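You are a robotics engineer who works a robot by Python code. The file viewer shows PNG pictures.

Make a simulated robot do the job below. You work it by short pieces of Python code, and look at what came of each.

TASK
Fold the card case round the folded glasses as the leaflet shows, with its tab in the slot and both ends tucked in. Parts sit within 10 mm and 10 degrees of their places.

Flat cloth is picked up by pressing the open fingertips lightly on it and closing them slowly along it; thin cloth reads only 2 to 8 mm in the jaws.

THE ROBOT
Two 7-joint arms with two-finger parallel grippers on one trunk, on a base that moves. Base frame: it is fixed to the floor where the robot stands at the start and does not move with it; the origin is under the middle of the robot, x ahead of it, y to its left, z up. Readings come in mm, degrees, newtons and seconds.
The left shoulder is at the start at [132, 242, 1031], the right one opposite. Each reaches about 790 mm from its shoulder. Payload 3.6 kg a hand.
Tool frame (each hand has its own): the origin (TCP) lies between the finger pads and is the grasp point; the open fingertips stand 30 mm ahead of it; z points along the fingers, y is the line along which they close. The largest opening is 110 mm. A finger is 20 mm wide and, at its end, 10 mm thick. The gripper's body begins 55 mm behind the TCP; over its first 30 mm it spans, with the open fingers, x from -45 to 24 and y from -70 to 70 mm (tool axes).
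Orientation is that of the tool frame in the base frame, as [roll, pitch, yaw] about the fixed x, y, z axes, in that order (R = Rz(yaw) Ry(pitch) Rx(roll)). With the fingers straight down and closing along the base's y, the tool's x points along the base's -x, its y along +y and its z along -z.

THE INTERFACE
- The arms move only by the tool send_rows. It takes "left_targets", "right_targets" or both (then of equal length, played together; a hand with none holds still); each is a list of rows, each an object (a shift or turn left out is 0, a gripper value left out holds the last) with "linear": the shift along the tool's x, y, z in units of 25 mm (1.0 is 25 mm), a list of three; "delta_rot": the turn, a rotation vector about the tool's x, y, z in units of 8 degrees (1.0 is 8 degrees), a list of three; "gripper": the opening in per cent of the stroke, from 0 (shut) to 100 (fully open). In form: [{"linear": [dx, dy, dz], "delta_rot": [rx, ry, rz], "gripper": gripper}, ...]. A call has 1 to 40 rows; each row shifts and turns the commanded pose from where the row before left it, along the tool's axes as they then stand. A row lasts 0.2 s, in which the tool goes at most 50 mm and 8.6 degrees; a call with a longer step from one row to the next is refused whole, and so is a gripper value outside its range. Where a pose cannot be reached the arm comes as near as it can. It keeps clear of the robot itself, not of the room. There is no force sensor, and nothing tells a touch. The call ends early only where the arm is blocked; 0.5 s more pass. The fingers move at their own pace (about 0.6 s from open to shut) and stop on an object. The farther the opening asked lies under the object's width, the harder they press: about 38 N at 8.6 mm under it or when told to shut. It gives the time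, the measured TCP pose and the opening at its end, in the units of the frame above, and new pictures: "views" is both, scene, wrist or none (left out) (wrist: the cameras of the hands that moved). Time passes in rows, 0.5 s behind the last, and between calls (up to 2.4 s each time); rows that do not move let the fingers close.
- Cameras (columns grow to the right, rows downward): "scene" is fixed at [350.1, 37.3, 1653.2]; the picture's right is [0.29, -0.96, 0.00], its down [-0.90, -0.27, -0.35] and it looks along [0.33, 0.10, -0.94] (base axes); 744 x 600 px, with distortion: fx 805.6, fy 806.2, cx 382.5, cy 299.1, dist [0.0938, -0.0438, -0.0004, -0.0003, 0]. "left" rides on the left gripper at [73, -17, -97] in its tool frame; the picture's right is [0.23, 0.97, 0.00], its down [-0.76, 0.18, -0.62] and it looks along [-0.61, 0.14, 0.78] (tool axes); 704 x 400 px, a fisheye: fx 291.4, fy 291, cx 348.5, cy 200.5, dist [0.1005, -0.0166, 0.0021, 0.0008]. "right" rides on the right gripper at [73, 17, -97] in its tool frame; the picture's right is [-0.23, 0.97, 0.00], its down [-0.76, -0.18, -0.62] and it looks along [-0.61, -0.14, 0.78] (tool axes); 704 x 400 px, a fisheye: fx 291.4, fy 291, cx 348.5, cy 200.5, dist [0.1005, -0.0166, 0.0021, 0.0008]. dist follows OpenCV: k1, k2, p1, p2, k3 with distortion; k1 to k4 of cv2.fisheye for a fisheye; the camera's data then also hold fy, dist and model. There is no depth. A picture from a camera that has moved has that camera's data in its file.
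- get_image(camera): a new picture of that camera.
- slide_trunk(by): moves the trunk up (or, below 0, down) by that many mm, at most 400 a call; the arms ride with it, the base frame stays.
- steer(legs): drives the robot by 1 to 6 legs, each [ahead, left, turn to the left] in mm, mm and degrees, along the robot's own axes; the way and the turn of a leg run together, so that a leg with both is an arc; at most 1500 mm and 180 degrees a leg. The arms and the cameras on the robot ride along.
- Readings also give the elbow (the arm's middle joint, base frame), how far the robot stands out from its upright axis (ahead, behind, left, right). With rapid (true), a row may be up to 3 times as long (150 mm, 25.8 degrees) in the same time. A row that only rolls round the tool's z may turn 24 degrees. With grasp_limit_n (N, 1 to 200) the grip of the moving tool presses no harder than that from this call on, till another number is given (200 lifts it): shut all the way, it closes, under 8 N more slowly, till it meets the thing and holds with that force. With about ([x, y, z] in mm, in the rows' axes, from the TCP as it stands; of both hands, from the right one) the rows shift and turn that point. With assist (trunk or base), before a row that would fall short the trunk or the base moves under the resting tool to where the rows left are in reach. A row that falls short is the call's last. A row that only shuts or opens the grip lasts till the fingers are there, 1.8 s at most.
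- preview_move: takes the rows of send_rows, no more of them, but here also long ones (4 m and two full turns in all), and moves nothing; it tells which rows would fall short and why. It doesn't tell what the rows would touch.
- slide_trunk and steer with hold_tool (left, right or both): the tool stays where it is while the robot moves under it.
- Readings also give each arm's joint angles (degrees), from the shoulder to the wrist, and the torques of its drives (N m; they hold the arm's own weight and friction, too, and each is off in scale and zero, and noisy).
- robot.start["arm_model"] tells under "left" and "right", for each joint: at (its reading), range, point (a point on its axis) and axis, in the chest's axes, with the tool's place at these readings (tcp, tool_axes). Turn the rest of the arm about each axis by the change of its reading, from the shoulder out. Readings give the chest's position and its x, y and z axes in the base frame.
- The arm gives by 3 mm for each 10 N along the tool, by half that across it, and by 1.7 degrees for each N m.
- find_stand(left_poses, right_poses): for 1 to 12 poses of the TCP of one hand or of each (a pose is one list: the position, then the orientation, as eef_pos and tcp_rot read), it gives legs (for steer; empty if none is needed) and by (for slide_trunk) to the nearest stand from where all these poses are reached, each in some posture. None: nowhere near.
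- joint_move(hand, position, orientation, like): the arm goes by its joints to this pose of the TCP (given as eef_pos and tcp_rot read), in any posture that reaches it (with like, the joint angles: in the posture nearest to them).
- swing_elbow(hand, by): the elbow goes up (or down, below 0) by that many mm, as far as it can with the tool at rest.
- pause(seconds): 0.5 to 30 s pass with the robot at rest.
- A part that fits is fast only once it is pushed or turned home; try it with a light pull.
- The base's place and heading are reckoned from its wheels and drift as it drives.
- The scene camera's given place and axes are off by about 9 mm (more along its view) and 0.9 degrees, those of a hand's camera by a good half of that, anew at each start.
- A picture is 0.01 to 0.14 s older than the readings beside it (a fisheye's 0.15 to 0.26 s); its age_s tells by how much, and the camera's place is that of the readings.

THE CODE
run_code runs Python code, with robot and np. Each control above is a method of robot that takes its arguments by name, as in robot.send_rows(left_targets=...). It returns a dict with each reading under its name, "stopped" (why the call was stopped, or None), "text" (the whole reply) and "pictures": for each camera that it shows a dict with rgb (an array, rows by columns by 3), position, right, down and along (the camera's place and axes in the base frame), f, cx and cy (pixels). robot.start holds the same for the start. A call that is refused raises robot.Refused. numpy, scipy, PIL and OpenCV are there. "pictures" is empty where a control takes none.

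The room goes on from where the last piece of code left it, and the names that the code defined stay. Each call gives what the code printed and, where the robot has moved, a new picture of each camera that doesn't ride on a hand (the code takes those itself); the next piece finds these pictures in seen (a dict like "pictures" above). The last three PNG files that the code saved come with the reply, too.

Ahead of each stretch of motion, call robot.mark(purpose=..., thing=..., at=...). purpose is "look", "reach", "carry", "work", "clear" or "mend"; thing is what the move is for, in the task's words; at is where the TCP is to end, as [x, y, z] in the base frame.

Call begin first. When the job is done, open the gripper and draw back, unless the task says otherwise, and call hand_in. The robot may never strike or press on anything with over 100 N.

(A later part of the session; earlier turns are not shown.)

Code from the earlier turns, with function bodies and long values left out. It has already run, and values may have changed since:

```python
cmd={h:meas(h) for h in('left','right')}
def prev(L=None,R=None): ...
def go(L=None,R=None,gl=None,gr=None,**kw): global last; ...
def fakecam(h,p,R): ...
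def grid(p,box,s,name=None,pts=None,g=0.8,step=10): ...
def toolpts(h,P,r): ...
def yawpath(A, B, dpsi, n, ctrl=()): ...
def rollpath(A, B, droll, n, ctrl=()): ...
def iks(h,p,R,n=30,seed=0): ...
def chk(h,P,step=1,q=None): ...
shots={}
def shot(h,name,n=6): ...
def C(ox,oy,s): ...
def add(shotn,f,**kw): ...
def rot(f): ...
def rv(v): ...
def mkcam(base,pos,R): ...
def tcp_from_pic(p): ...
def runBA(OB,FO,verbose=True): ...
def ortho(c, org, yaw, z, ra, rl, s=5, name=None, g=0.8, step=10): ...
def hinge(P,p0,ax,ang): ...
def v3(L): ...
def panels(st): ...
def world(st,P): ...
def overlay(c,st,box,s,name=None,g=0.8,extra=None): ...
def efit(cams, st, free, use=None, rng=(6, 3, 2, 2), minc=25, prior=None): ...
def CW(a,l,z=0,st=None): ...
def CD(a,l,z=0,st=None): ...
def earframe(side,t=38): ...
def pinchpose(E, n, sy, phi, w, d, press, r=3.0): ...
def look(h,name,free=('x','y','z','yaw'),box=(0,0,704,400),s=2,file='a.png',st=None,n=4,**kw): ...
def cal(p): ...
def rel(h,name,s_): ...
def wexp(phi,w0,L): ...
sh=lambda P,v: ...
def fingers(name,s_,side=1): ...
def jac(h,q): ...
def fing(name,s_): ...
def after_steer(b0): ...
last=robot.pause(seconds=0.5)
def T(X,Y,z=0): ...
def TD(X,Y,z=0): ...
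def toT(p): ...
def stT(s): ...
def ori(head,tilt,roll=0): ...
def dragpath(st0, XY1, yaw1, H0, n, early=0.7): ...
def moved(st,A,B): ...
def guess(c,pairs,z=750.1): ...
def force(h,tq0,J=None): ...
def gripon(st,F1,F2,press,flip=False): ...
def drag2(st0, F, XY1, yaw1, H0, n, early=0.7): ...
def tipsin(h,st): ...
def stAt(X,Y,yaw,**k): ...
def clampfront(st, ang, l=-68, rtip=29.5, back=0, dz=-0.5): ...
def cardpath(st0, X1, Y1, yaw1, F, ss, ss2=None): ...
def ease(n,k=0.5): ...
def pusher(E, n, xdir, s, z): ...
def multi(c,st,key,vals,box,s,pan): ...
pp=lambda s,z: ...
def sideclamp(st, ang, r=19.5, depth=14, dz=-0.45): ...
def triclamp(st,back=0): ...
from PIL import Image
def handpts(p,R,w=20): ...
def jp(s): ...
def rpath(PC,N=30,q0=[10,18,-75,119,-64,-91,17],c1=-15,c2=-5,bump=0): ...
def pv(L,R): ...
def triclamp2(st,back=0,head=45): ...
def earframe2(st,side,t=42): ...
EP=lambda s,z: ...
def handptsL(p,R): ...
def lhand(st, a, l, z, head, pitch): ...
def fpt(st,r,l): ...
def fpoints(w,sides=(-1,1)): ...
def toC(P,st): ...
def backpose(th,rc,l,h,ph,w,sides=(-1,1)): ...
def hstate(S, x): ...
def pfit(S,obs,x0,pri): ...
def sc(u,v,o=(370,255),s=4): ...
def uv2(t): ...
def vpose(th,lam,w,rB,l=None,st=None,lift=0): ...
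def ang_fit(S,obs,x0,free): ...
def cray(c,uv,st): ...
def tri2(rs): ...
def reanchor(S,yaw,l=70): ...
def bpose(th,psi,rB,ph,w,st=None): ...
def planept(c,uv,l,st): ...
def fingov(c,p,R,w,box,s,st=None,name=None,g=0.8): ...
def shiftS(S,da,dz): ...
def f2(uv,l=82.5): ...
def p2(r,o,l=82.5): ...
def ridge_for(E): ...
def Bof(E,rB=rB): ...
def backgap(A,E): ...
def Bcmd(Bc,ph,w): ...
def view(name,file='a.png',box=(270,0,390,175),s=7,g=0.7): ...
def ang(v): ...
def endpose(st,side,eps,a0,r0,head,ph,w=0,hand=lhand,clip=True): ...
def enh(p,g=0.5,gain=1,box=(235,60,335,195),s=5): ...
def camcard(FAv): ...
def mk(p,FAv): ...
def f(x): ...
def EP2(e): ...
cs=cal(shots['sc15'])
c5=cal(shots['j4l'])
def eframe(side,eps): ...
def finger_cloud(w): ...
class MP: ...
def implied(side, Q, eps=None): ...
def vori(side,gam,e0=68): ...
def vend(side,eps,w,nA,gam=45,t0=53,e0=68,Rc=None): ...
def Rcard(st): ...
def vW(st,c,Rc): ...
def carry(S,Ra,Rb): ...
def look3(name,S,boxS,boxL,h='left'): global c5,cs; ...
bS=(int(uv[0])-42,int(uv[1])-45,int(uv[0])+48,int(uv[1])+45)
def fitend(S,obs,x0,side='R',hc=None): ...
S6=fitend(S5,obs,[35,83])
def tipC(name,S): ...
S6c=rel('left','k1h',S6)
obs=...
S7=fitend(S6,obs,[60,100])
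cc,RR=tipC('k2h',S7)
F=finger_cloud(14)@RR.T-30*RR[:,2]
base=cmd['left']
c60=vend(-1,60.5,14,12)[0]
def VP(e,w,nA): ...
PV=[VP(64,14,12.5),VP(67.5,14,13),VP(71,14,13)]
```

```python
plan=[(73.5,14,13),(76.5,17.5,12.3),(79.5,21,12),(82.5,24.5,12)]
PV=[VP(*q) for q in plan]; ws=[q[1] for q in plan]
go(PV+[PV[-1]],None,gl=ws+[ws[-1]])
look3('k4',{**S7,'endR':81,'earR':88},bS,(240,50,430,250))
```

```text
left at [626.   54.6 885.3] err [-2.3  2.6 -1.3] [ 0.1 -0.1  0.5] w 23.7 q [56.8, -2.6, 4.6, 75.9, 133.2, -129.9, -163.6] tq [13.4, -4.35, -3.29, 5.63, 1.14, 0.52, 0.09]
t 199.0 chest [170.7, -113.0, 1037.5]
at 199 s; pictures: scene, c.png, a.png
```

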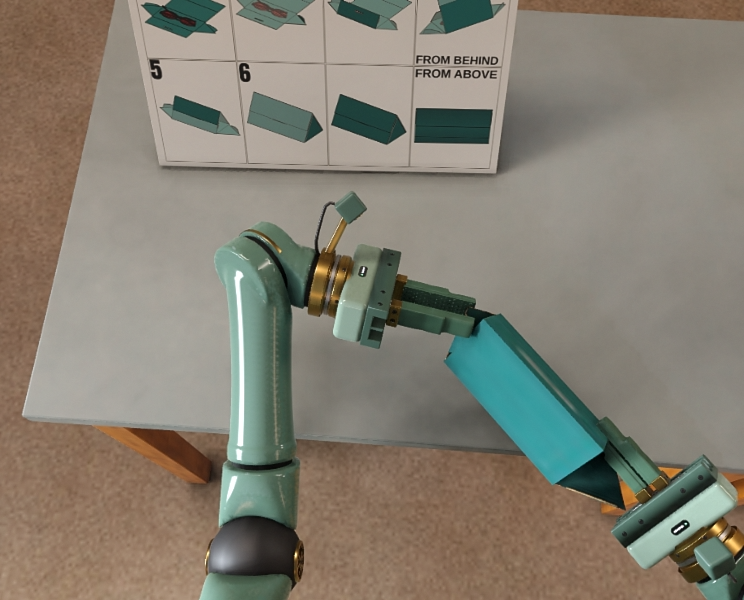

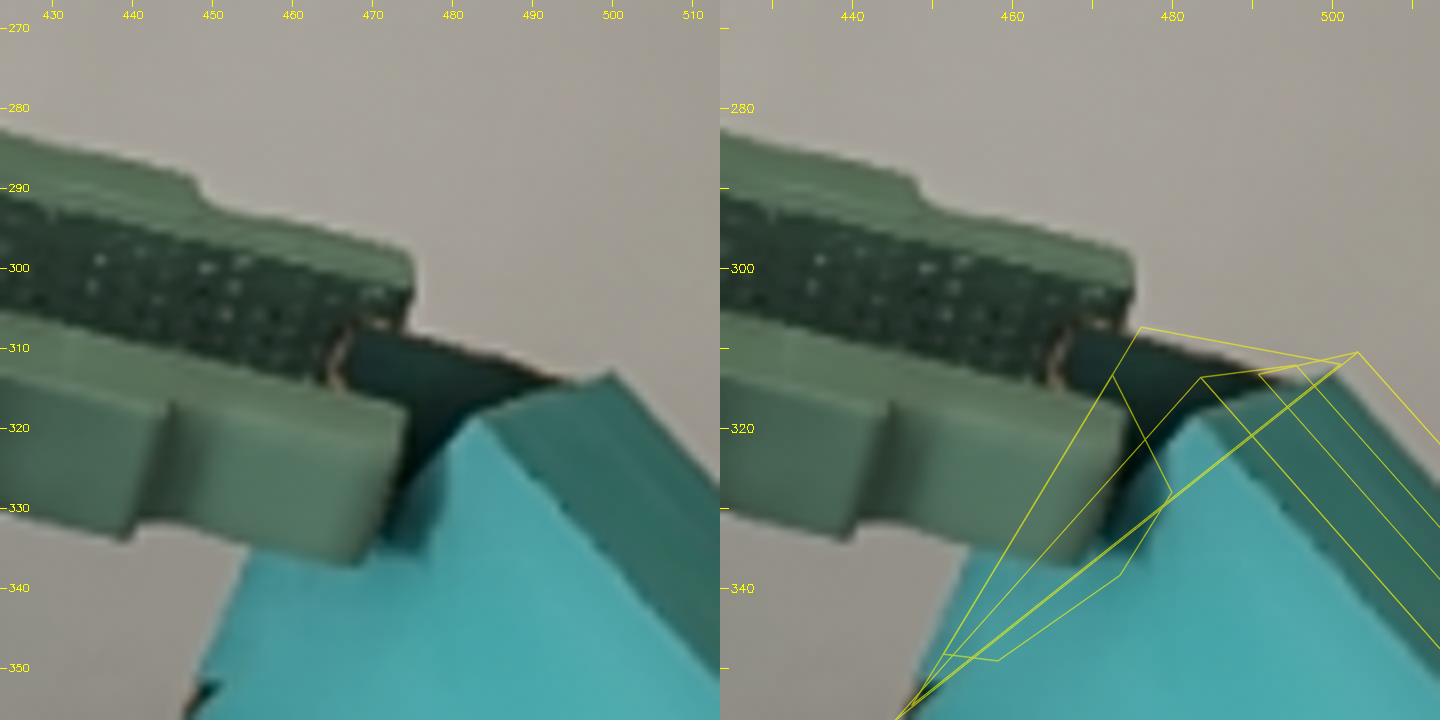

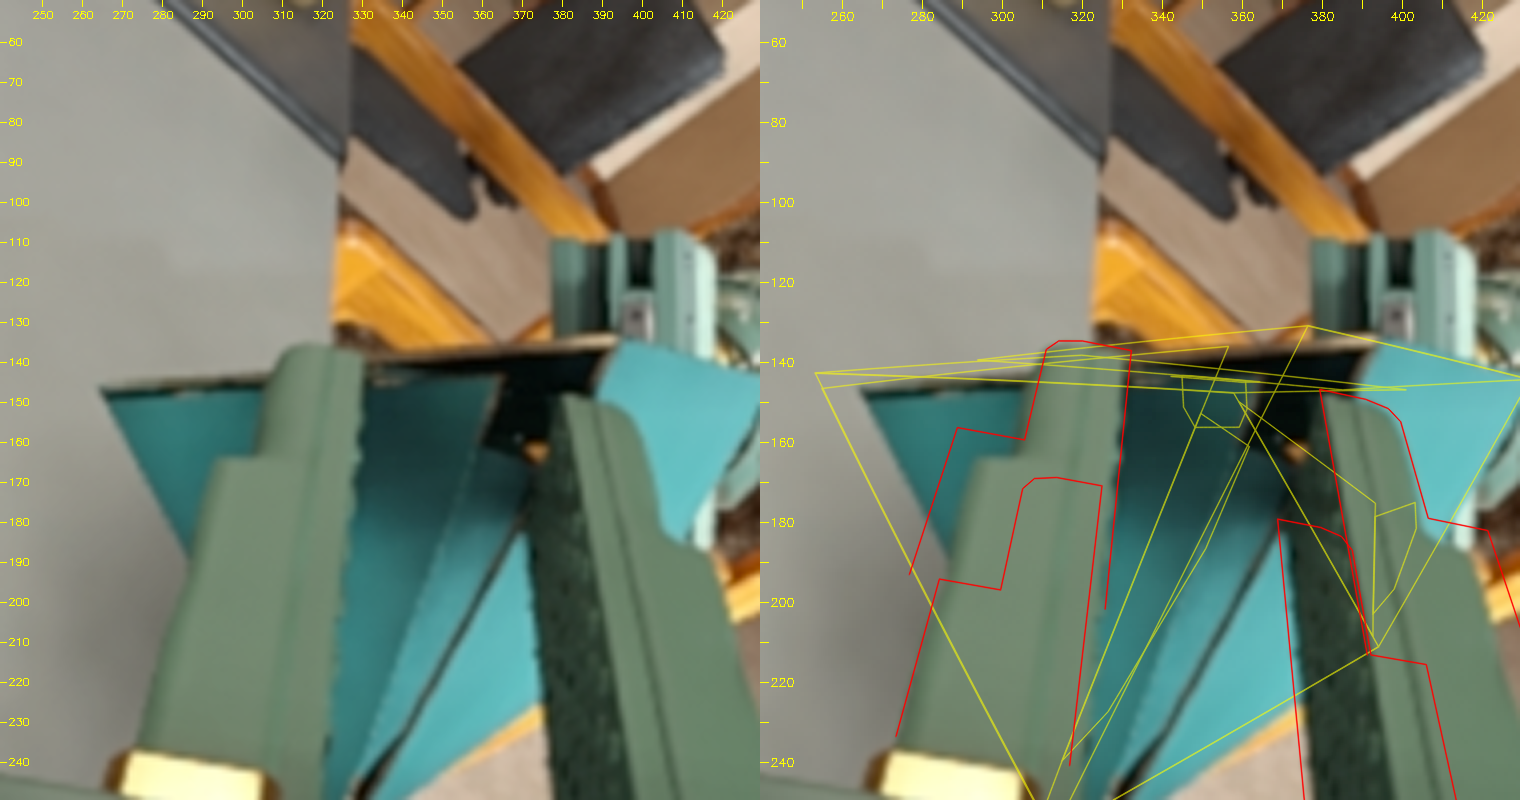

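```python
tqK=np.array(last['left_joint torques']); print(force('left',np.array([15.8,-1.5,-0.45,5.45,0.98,0.88,0.03])))
pl=shot('left','k4h',20); sp=shot('scene','k4s',16); pr=shot('right','k4r',30); cs=cal(sp); c5=cal(pl)
Image.fromarray(np.hstack([enh(shots['k3h'],0.7,1.2,(315,130,400,260),8),enh(pl,0.7,1.2,(315,130,400,260),8)])).save('a.png')
Image.fromarray(np.hstack([enh(shots['k3s'],1.3,1.3,(440,295,495,365),13),enh(sp,1.3,1.3,(440,295,495,365),13)])).save('c.png')
Image.fromarray(enh(pr,0.5,4,(245,0,325,100),9)).save('b.png')
```

```text
[-3.97 -7.46 -1.61]
at 199 s; pictures: a.png, c.png, b.png
```

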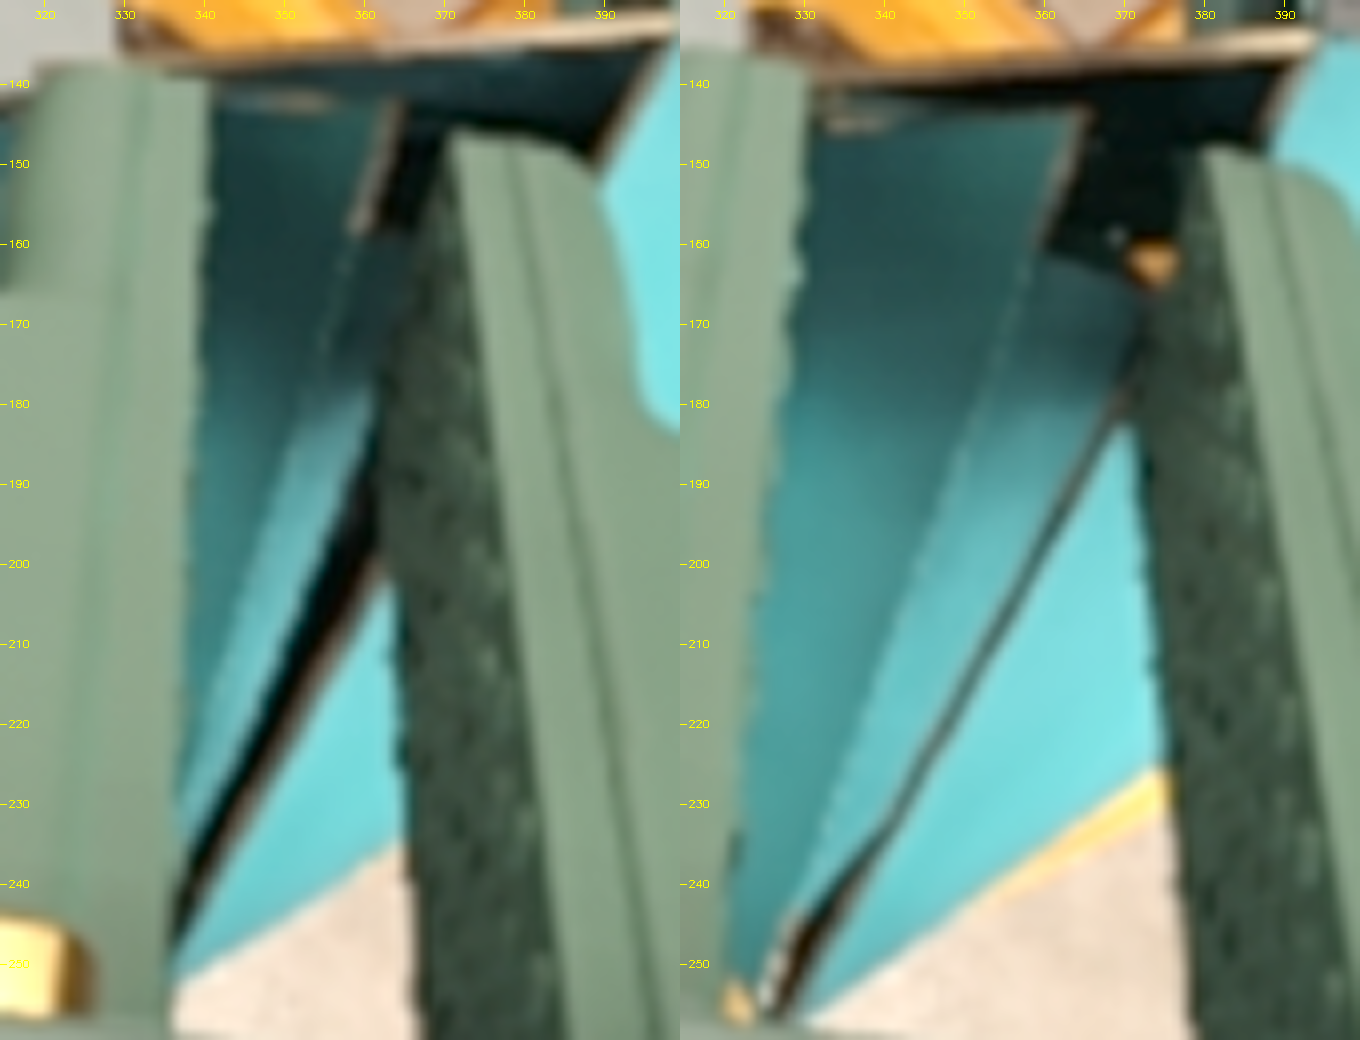

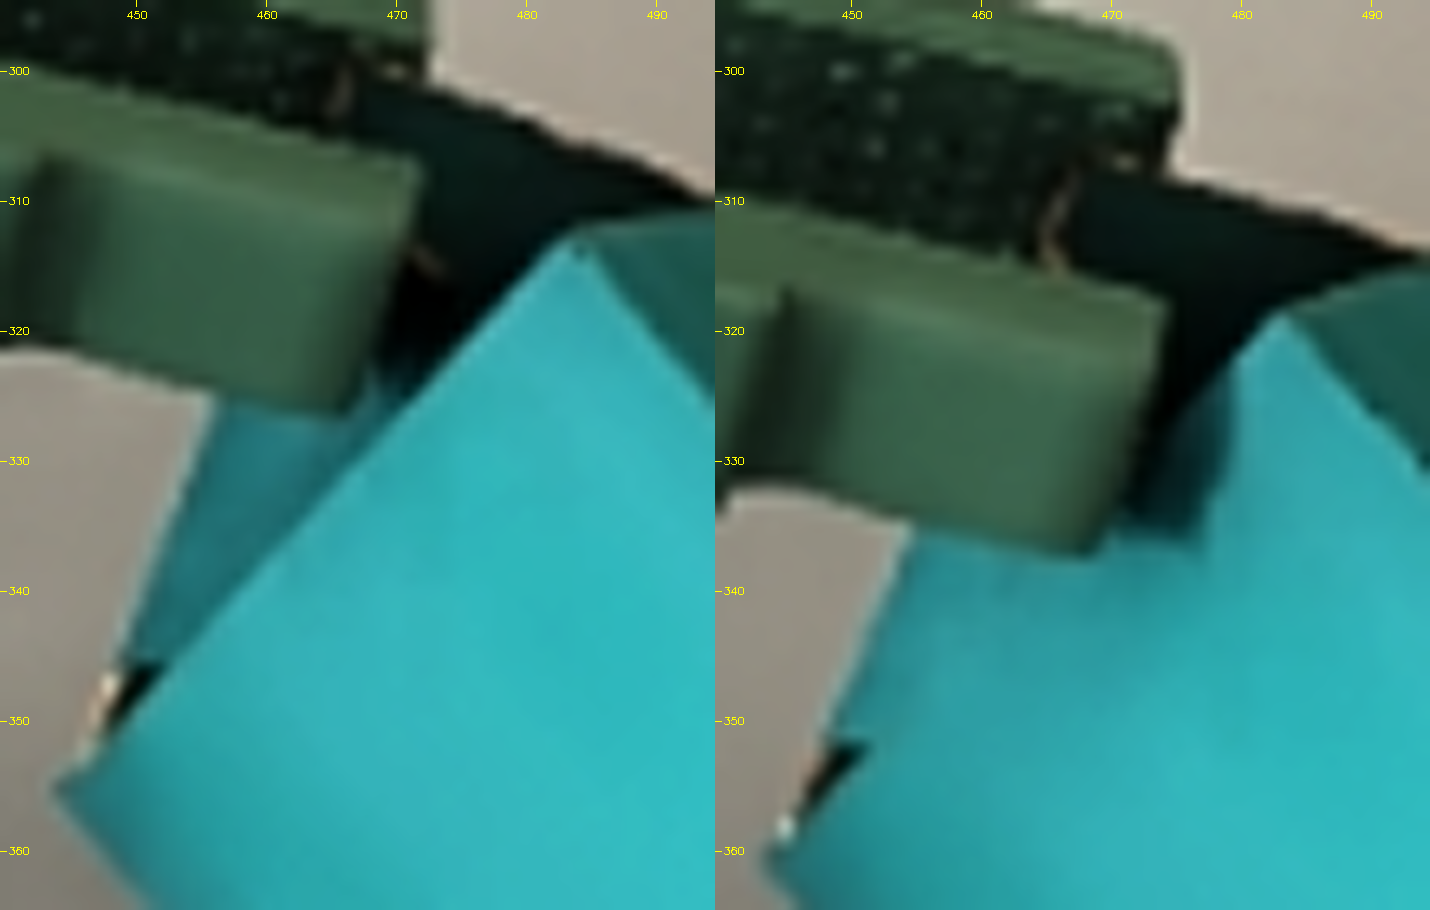

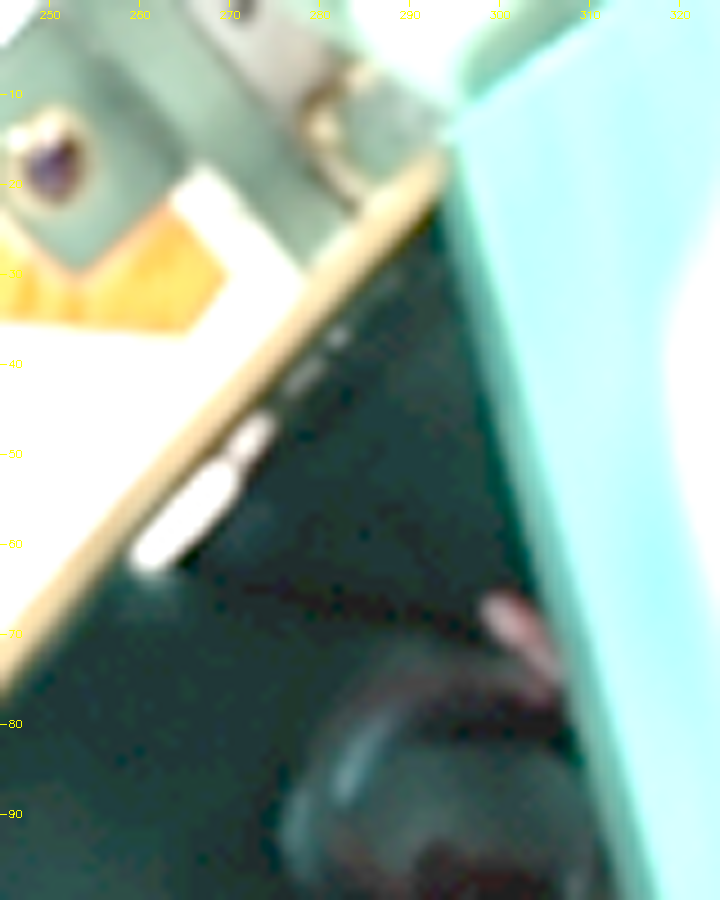

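```python
def VP(e,w,nA,t0=55): return sh(base,Rcard(S7)@(vend(-1,e,w,nA,t0=t0)[0]-c60))
plan=[(75,24.5,12),(68,24.5,12),(64,24.5,12),(63,19,12.5),(63,14,13),(65,14,13)]
PV=[VP(*q) for q in plan]; ws=[q[1] for q in plan]
robot.mark(purpose='mend',thing='far end of the card case',at=[float(v) for v in PV[-1][0]])
go(PV+[PV[-1]],None,gl=[24.5,24.5,24.5,24.5,19,14,14])
look3('k5',{**S7,'endR':63,'earR':100},bS,(260,50,450,250))
```

```text
left at [639.9  62.5 881.3] err [-1.5  0.3  0.2] [-0.1  0.1  0.2] w 14.3 q [59.5, -2.2, 5.2, 69.9, 133.2, -130.7, -166.4] tq [15.21, -1.77, -0.52, 5.73, 0.82, 0.87, 0.08]
t 200.4 chest [170.6, -113.0, 1037.5]
at 200 s; pictures: scene, c.png, a.png
```

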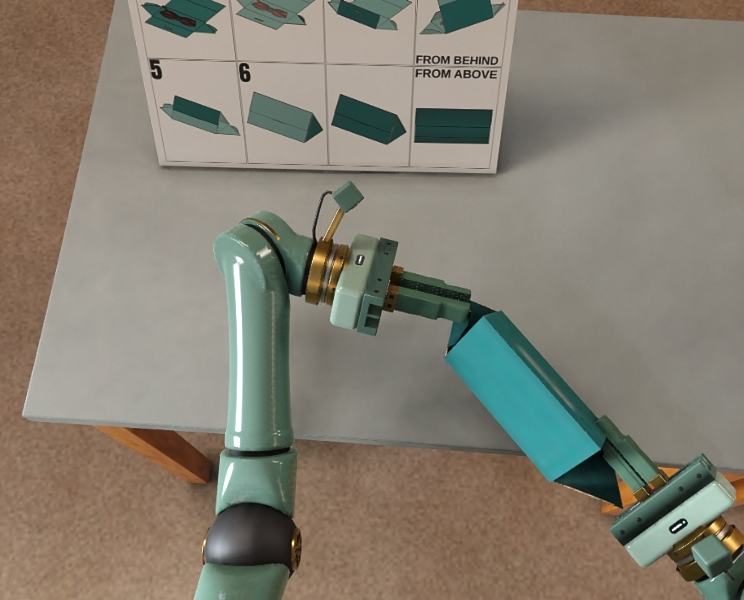

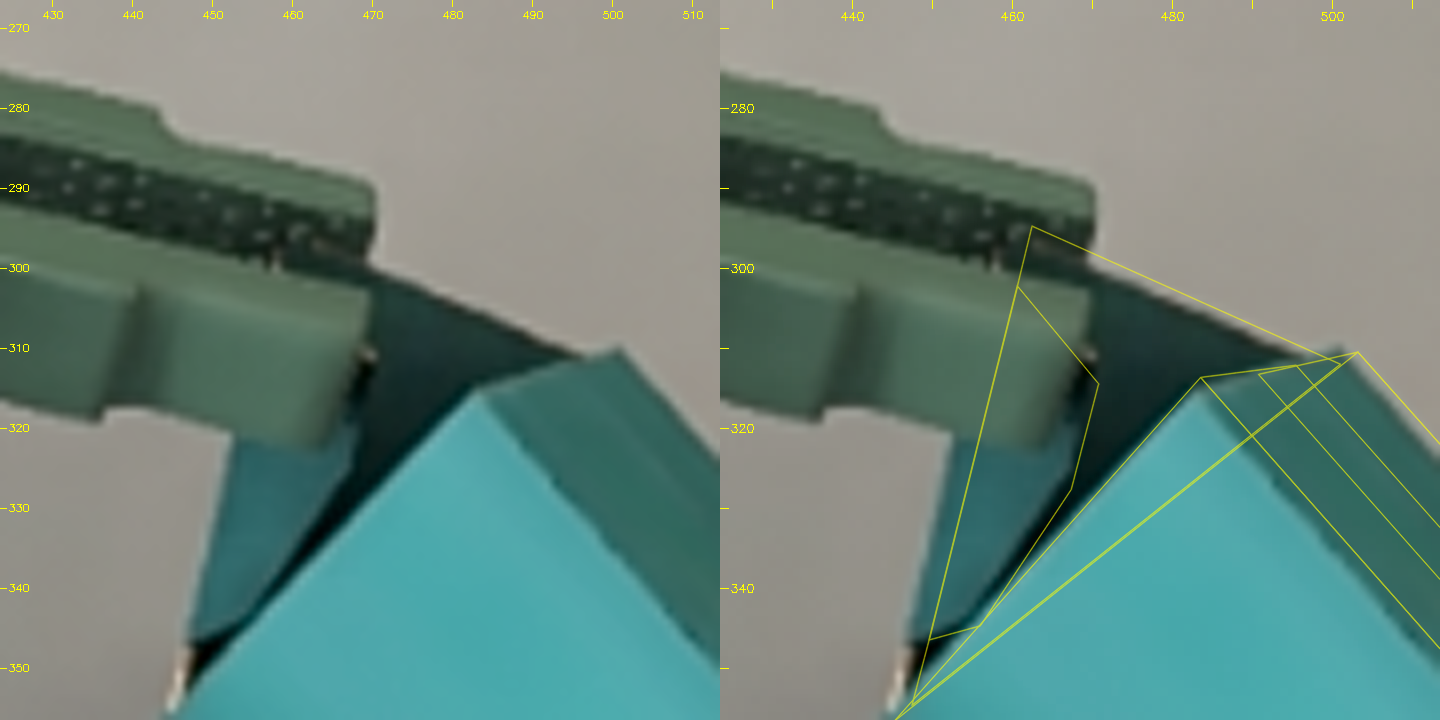

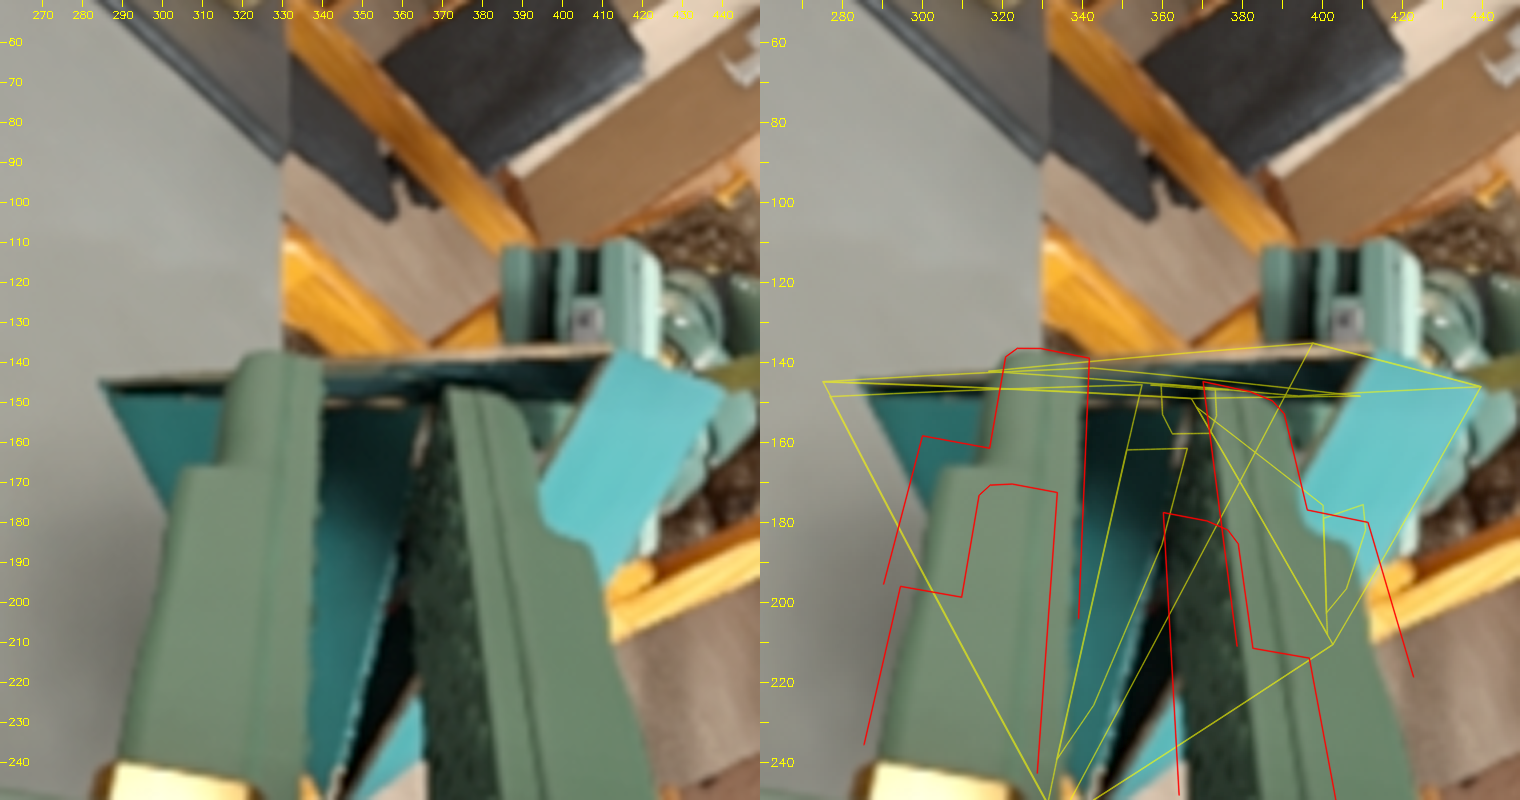

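```python
obs=[(cs,'endR',1,(459.5,295.5),.5),(cs,'earR',1,(470.3,310.7),1),(cs,'earR',2,(467,324),.4),(cs,'earR',3,(453.5,344),.6),(cs,'earR',4,(446.9,346.5),.7),(cs,'back',2,(483,315.5),1),(cs,'front',3,(500.8,310),1),
     (c5,'earR',0,(363,166),.5),(c5,'endR',1,(367,150),.5),(c5,'back',2,(413,137),.6),(c5,'front',3,(284,145),.6)]
S8=fitend(S7,obs,[60,110])
cc,RR=tipC('k5h',S8); F=finger_cloud(14)@RR.T-30*RR[:,2]; print(cc,implied(-1,cc+F,S8['endR']),implied(-1,cc+F[:len(F)//2])[0])
O,n,t,m,u=eframe(-1,S8['endR']); print('t,n,h',(cc-O)@t,(cc-O)@n,-(cc-O)@m)
for e,nA in [(60,12),(65,12),(70,12),(74,12),(76,12)]: print(e,vend(-1,e,14,nA,t0=55)[0].round(1),vend(-1,e,14,nA,t0=55)[2])
print({k:round(float(v),1) for k,v in S8.items()})
```

```text
[ -3.2   2.    3.4   0.6   0.2  -1.7  59.3 126.4   0.4  -0.9]
[-0.6 -0.8 -0.2  0.1  0.1  0.1  0.8 -0.3  0.2  0.3 -0.4  0.1  0.2  0.2  0.1 -0.1  0.2 -0.3 -0.4  0.1 -0.1  0.3 -0.5  0.3  0.5  0.3  0.1 -0.9  0.1 -0.3]
[  -3.45 -102.84   43.16] (np.float64(78.84429849106684), np.float64(133.5063935756094), np.float64(10.511605790502623)) 59.399153671800384
t,n,h 50.88804446790593 -12.310040847962988 4.751936122748206
60 [  -0.9 -105.1   48.1] [109.6  12. ]
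65 [  -0.9 -101.    50.3] [106.    7.9]
70 [ -0.9 -97.   51.9] [103.6   3.9]
74 [ -0.9 -94.2  52.9] [102.8   1.3]
76 [ -0.9 -92.8  53.3] [102.    0.3]
{'x': 585.2, 'y': -49.0, 'z': 829.6, 'yaw': -213.6, 'front': 121.6, 'back': 119.3, 'lid': 121.6, 'tab': 90.0, 'earR': 126.4, 'earL': 89.0, 'pitch': 0.7, 'roll': -3.5, 'endR': 59.3}
at 200 s; pictures: none, as the robot has not moved
```

```python
base=cmd['left']; cnow=cc.copy()
def VP(e,w,nA,t0=55): return sh(base,Rcard(S8)@(vend(-1,e,w,nA,t0=t0)[0]-cnow))
PV=[VP(62,14,12.5,53),VP(66,14,12,55),VP(70,14,12),VP(73,14,12),VP(75.5,14,12)]
robot.mark(purpose='work',thing='far end of the card case',at=[float(v) for v in VP(90,31,12)[0]])
go(PV+[PV[-1]],None,gl=14)
print(force('left',np.array([15.8,-1.5,-0.45,5.45,0.98,0.88,0.03])))
look3('k6',{**S8,'endR':74,'earR':103},bS,(260,50,450,250))
pr=shot('right','k6r',24); Image.fromarray(enh(pr,0.5,4,(245,0,325,100),8)).save('b.png')
```

```text
left at [633.2  54.9 889.1] err [-0.3 -0.2 -1.4] [ 0.1 -0.   0.2] w 13.7 q [58.2, -2.4, 4.3, 74.2, 133.2, -129.6, -164.2] tq [15.5, -2.36, -0.35, 5.37, 1.05, 0.91, 0.0]
t 201.7 chest [170.7, -113.0, 1037.5]
[-0.13 -1.04  0.14]
at 202 s; pictures: scene, c.png, a.png, b.png
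```

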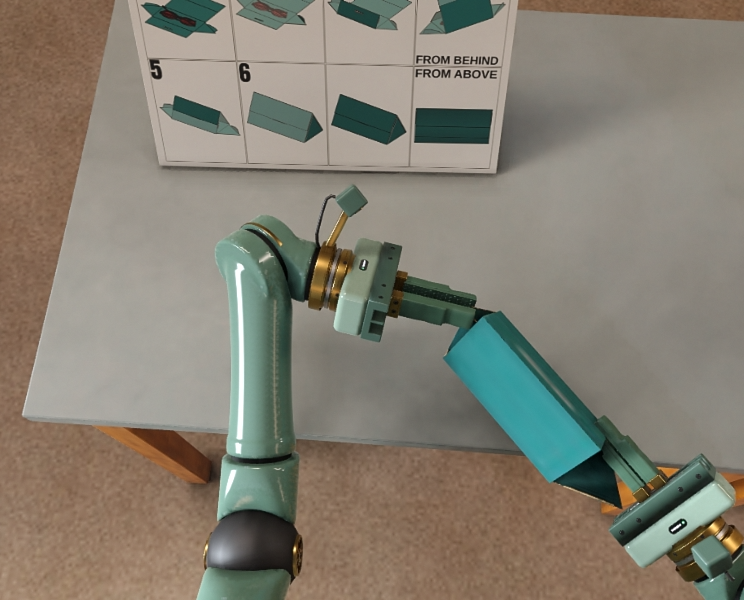

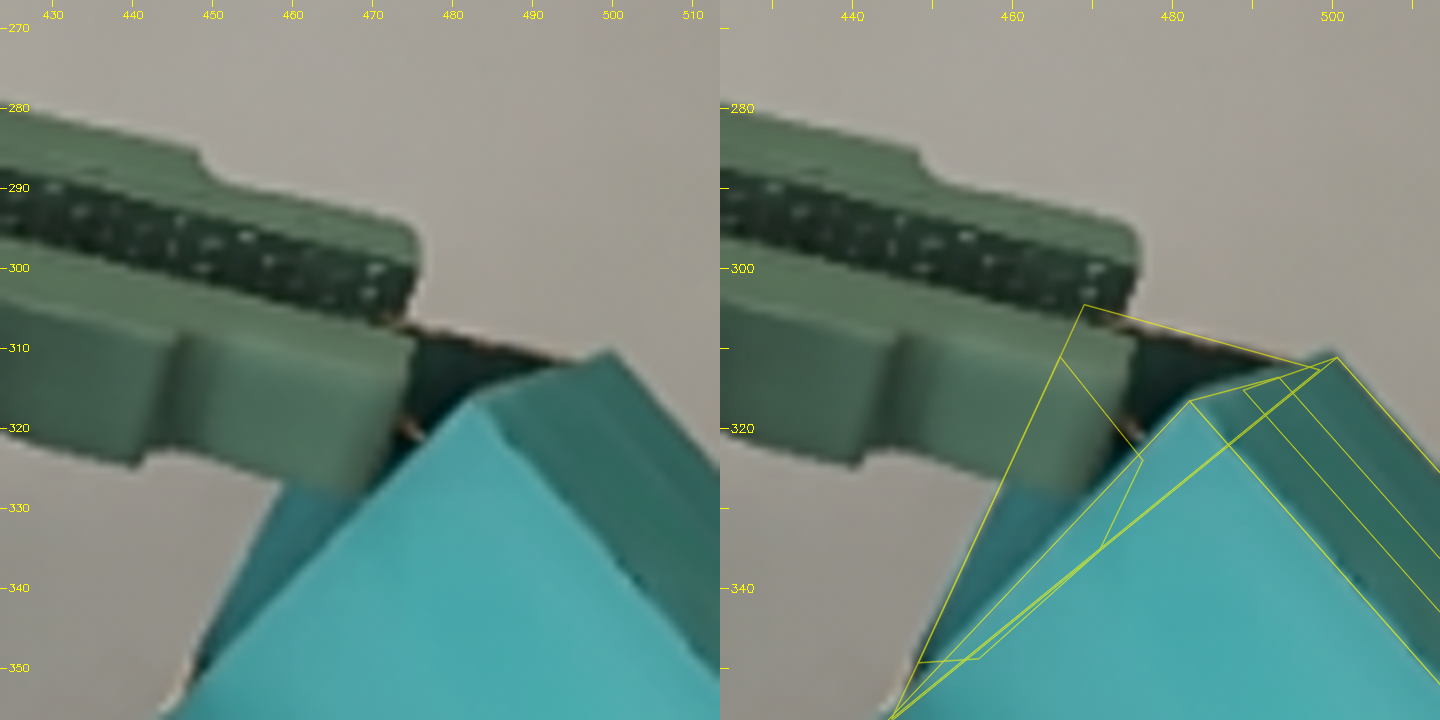

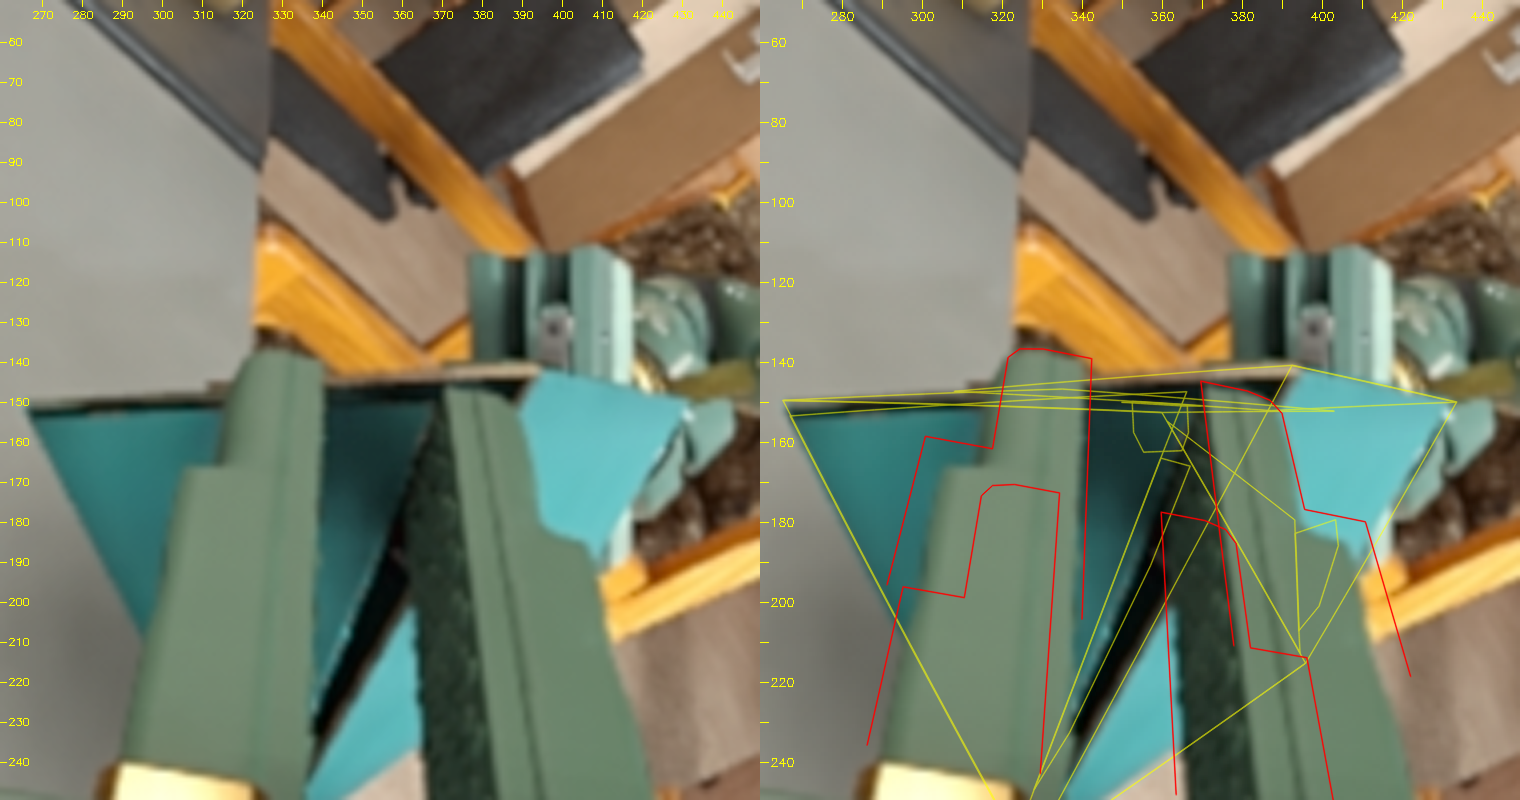

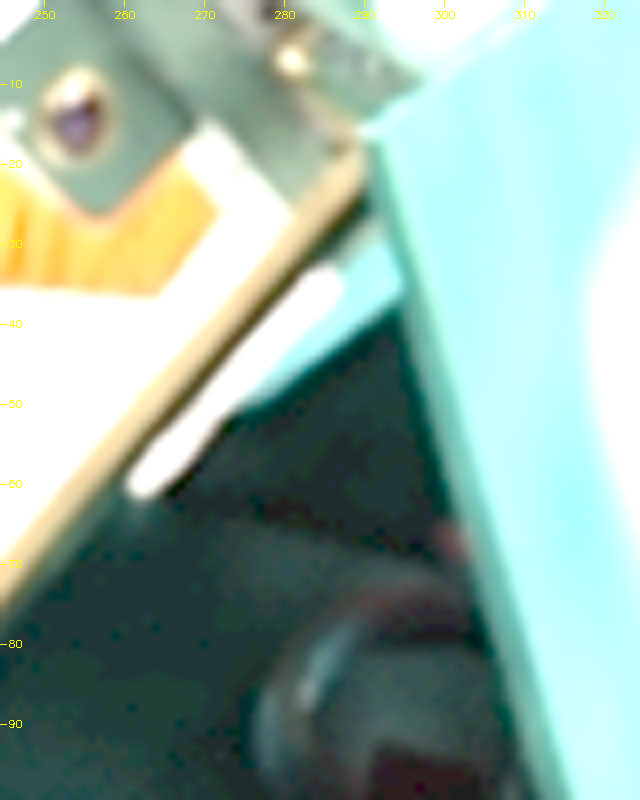

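```python
plan=[(77,18,11.5),(79.5,22,11.5),(82.5,26,11.5),(85.5,30,11.5),(88,30,11.5),(90,30,11.5)]
PV=[VP(*q) for q in plan]; ws=[q[1] for q in plan]
for q in plan: print(vend(-1,*q,t0=55)[2])
go(PV+[PV[-1]],None,gl=[14]+ws)
print(force('left',np.array([15.8,-1.5,-0.45,5.45,0.98,0.88,0.03])))
look3('k7',{**S8,'endR':90,'earR':88},bS,(230,50,420,250))
pr=shot('right','k7r',24); Image.fromarray(np.hstack([enh(pr,0.5,4,(235,0,335,135)),enh(pr,0.5,5)])).save('b.png')
```

```text
[80.1  0. ]
[68.4  2.2]
[nan 5.3]
[nan 8.8]
[nan 8.9]
[nan  9.]
left at [620.4  50.  897.2] err [-0.2  4.5  0.7] [-0.3  0.2  0.3] w 30.0 q [56.0, -2.3, 3.4, 79.4, 133.7, -128.3, -161.5] tq [12.22, -5.47, -3.82, 5.3, 0.64, 0.22, -0.02]
t 203.3 chest [170.6, -113.0, 1037.5]
[ -2.49 -10.26  -3.88]
at 203 s; pictures: scene, c.png, a.png, b.png
```

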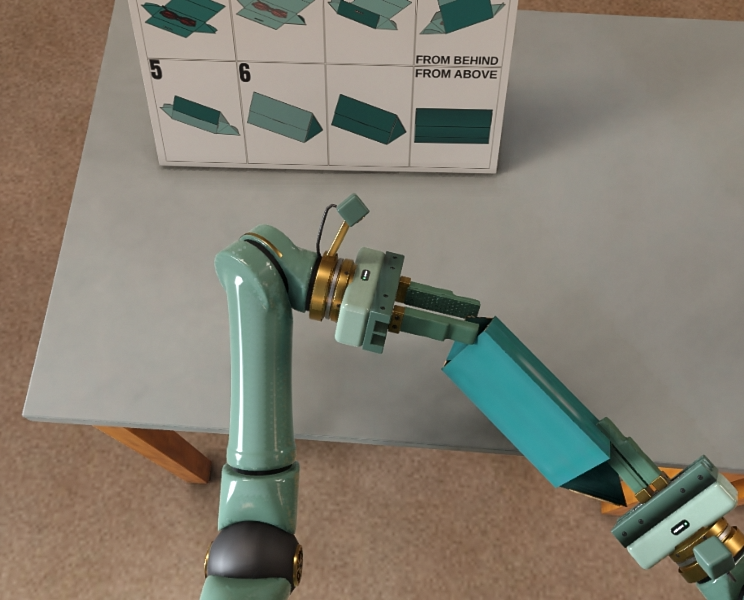

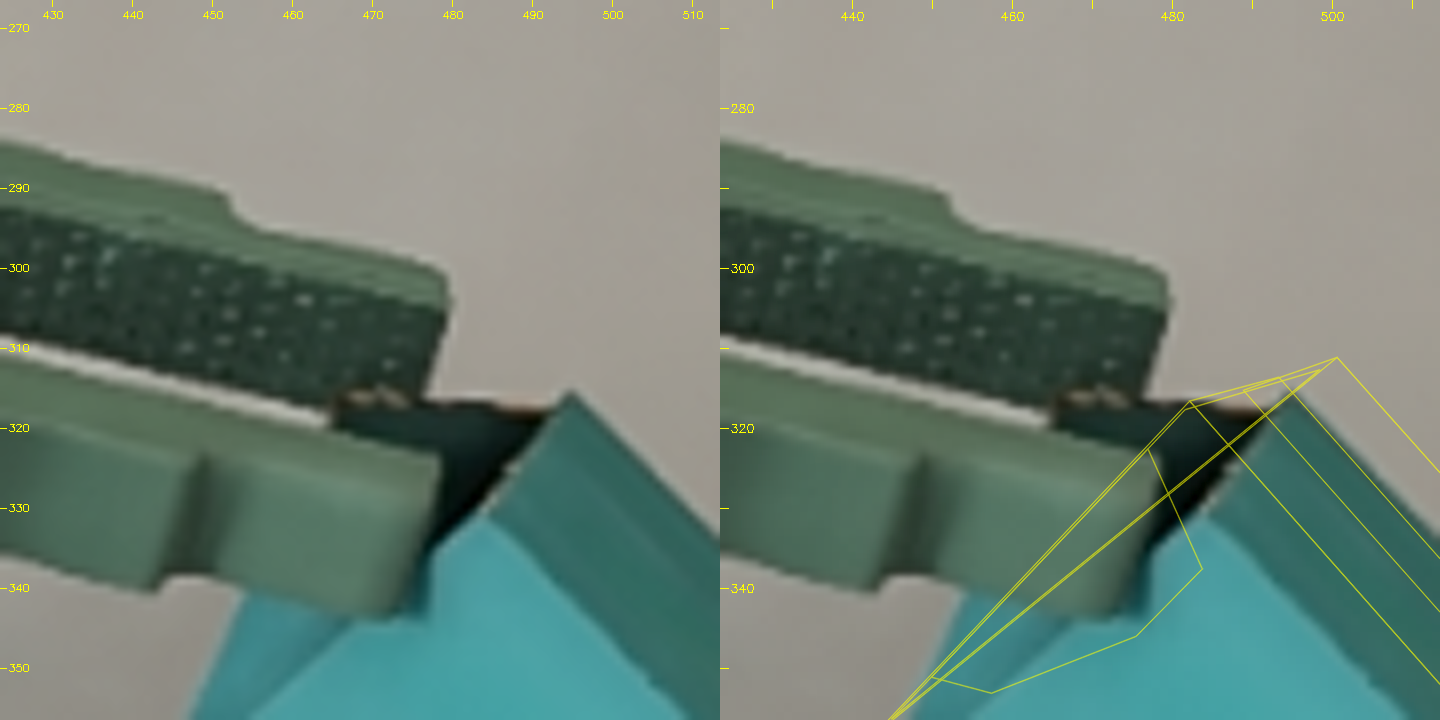

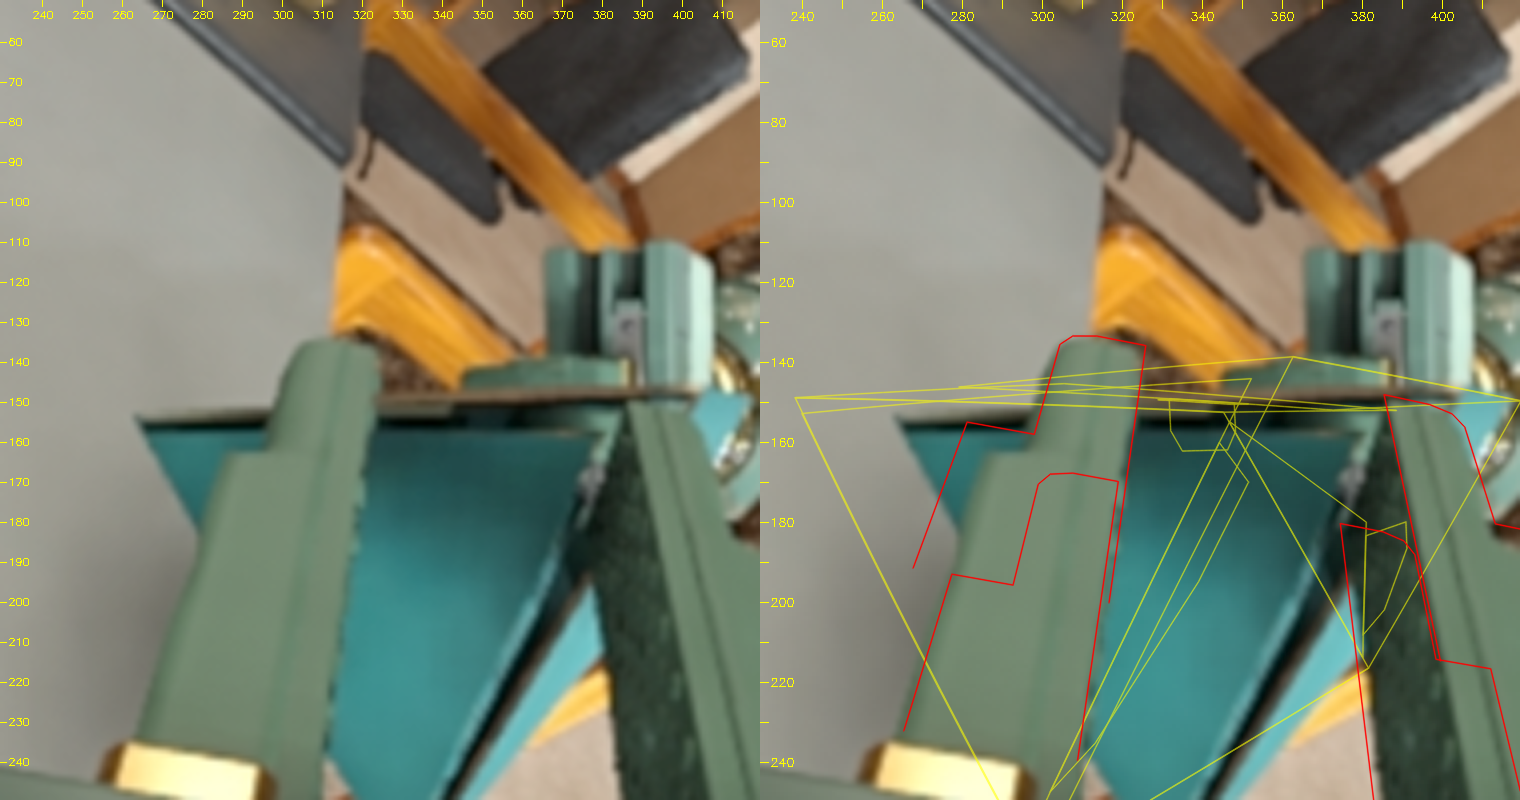

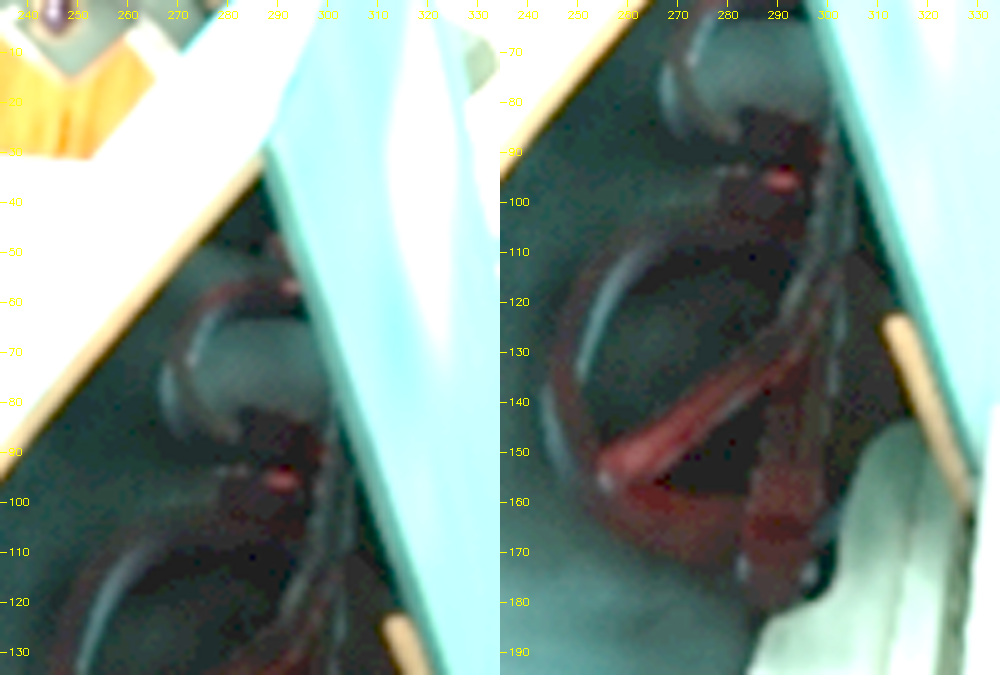

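```python
Image.fromarray(enh(shots['k7s'],0.9,1,(430,295,640,520),5)).save('c.png')
Image.fromarray(enh(shots['k7h'],0.8,1,(250,125,450,265),6)).save('a.png')
Image.fromarray(enh(shots['k7r'],0.6,1.5,(150,0,400,260),4)).save('b.png')
```

```text
at 203 s; pictures: c.png, a.png, b.png
```

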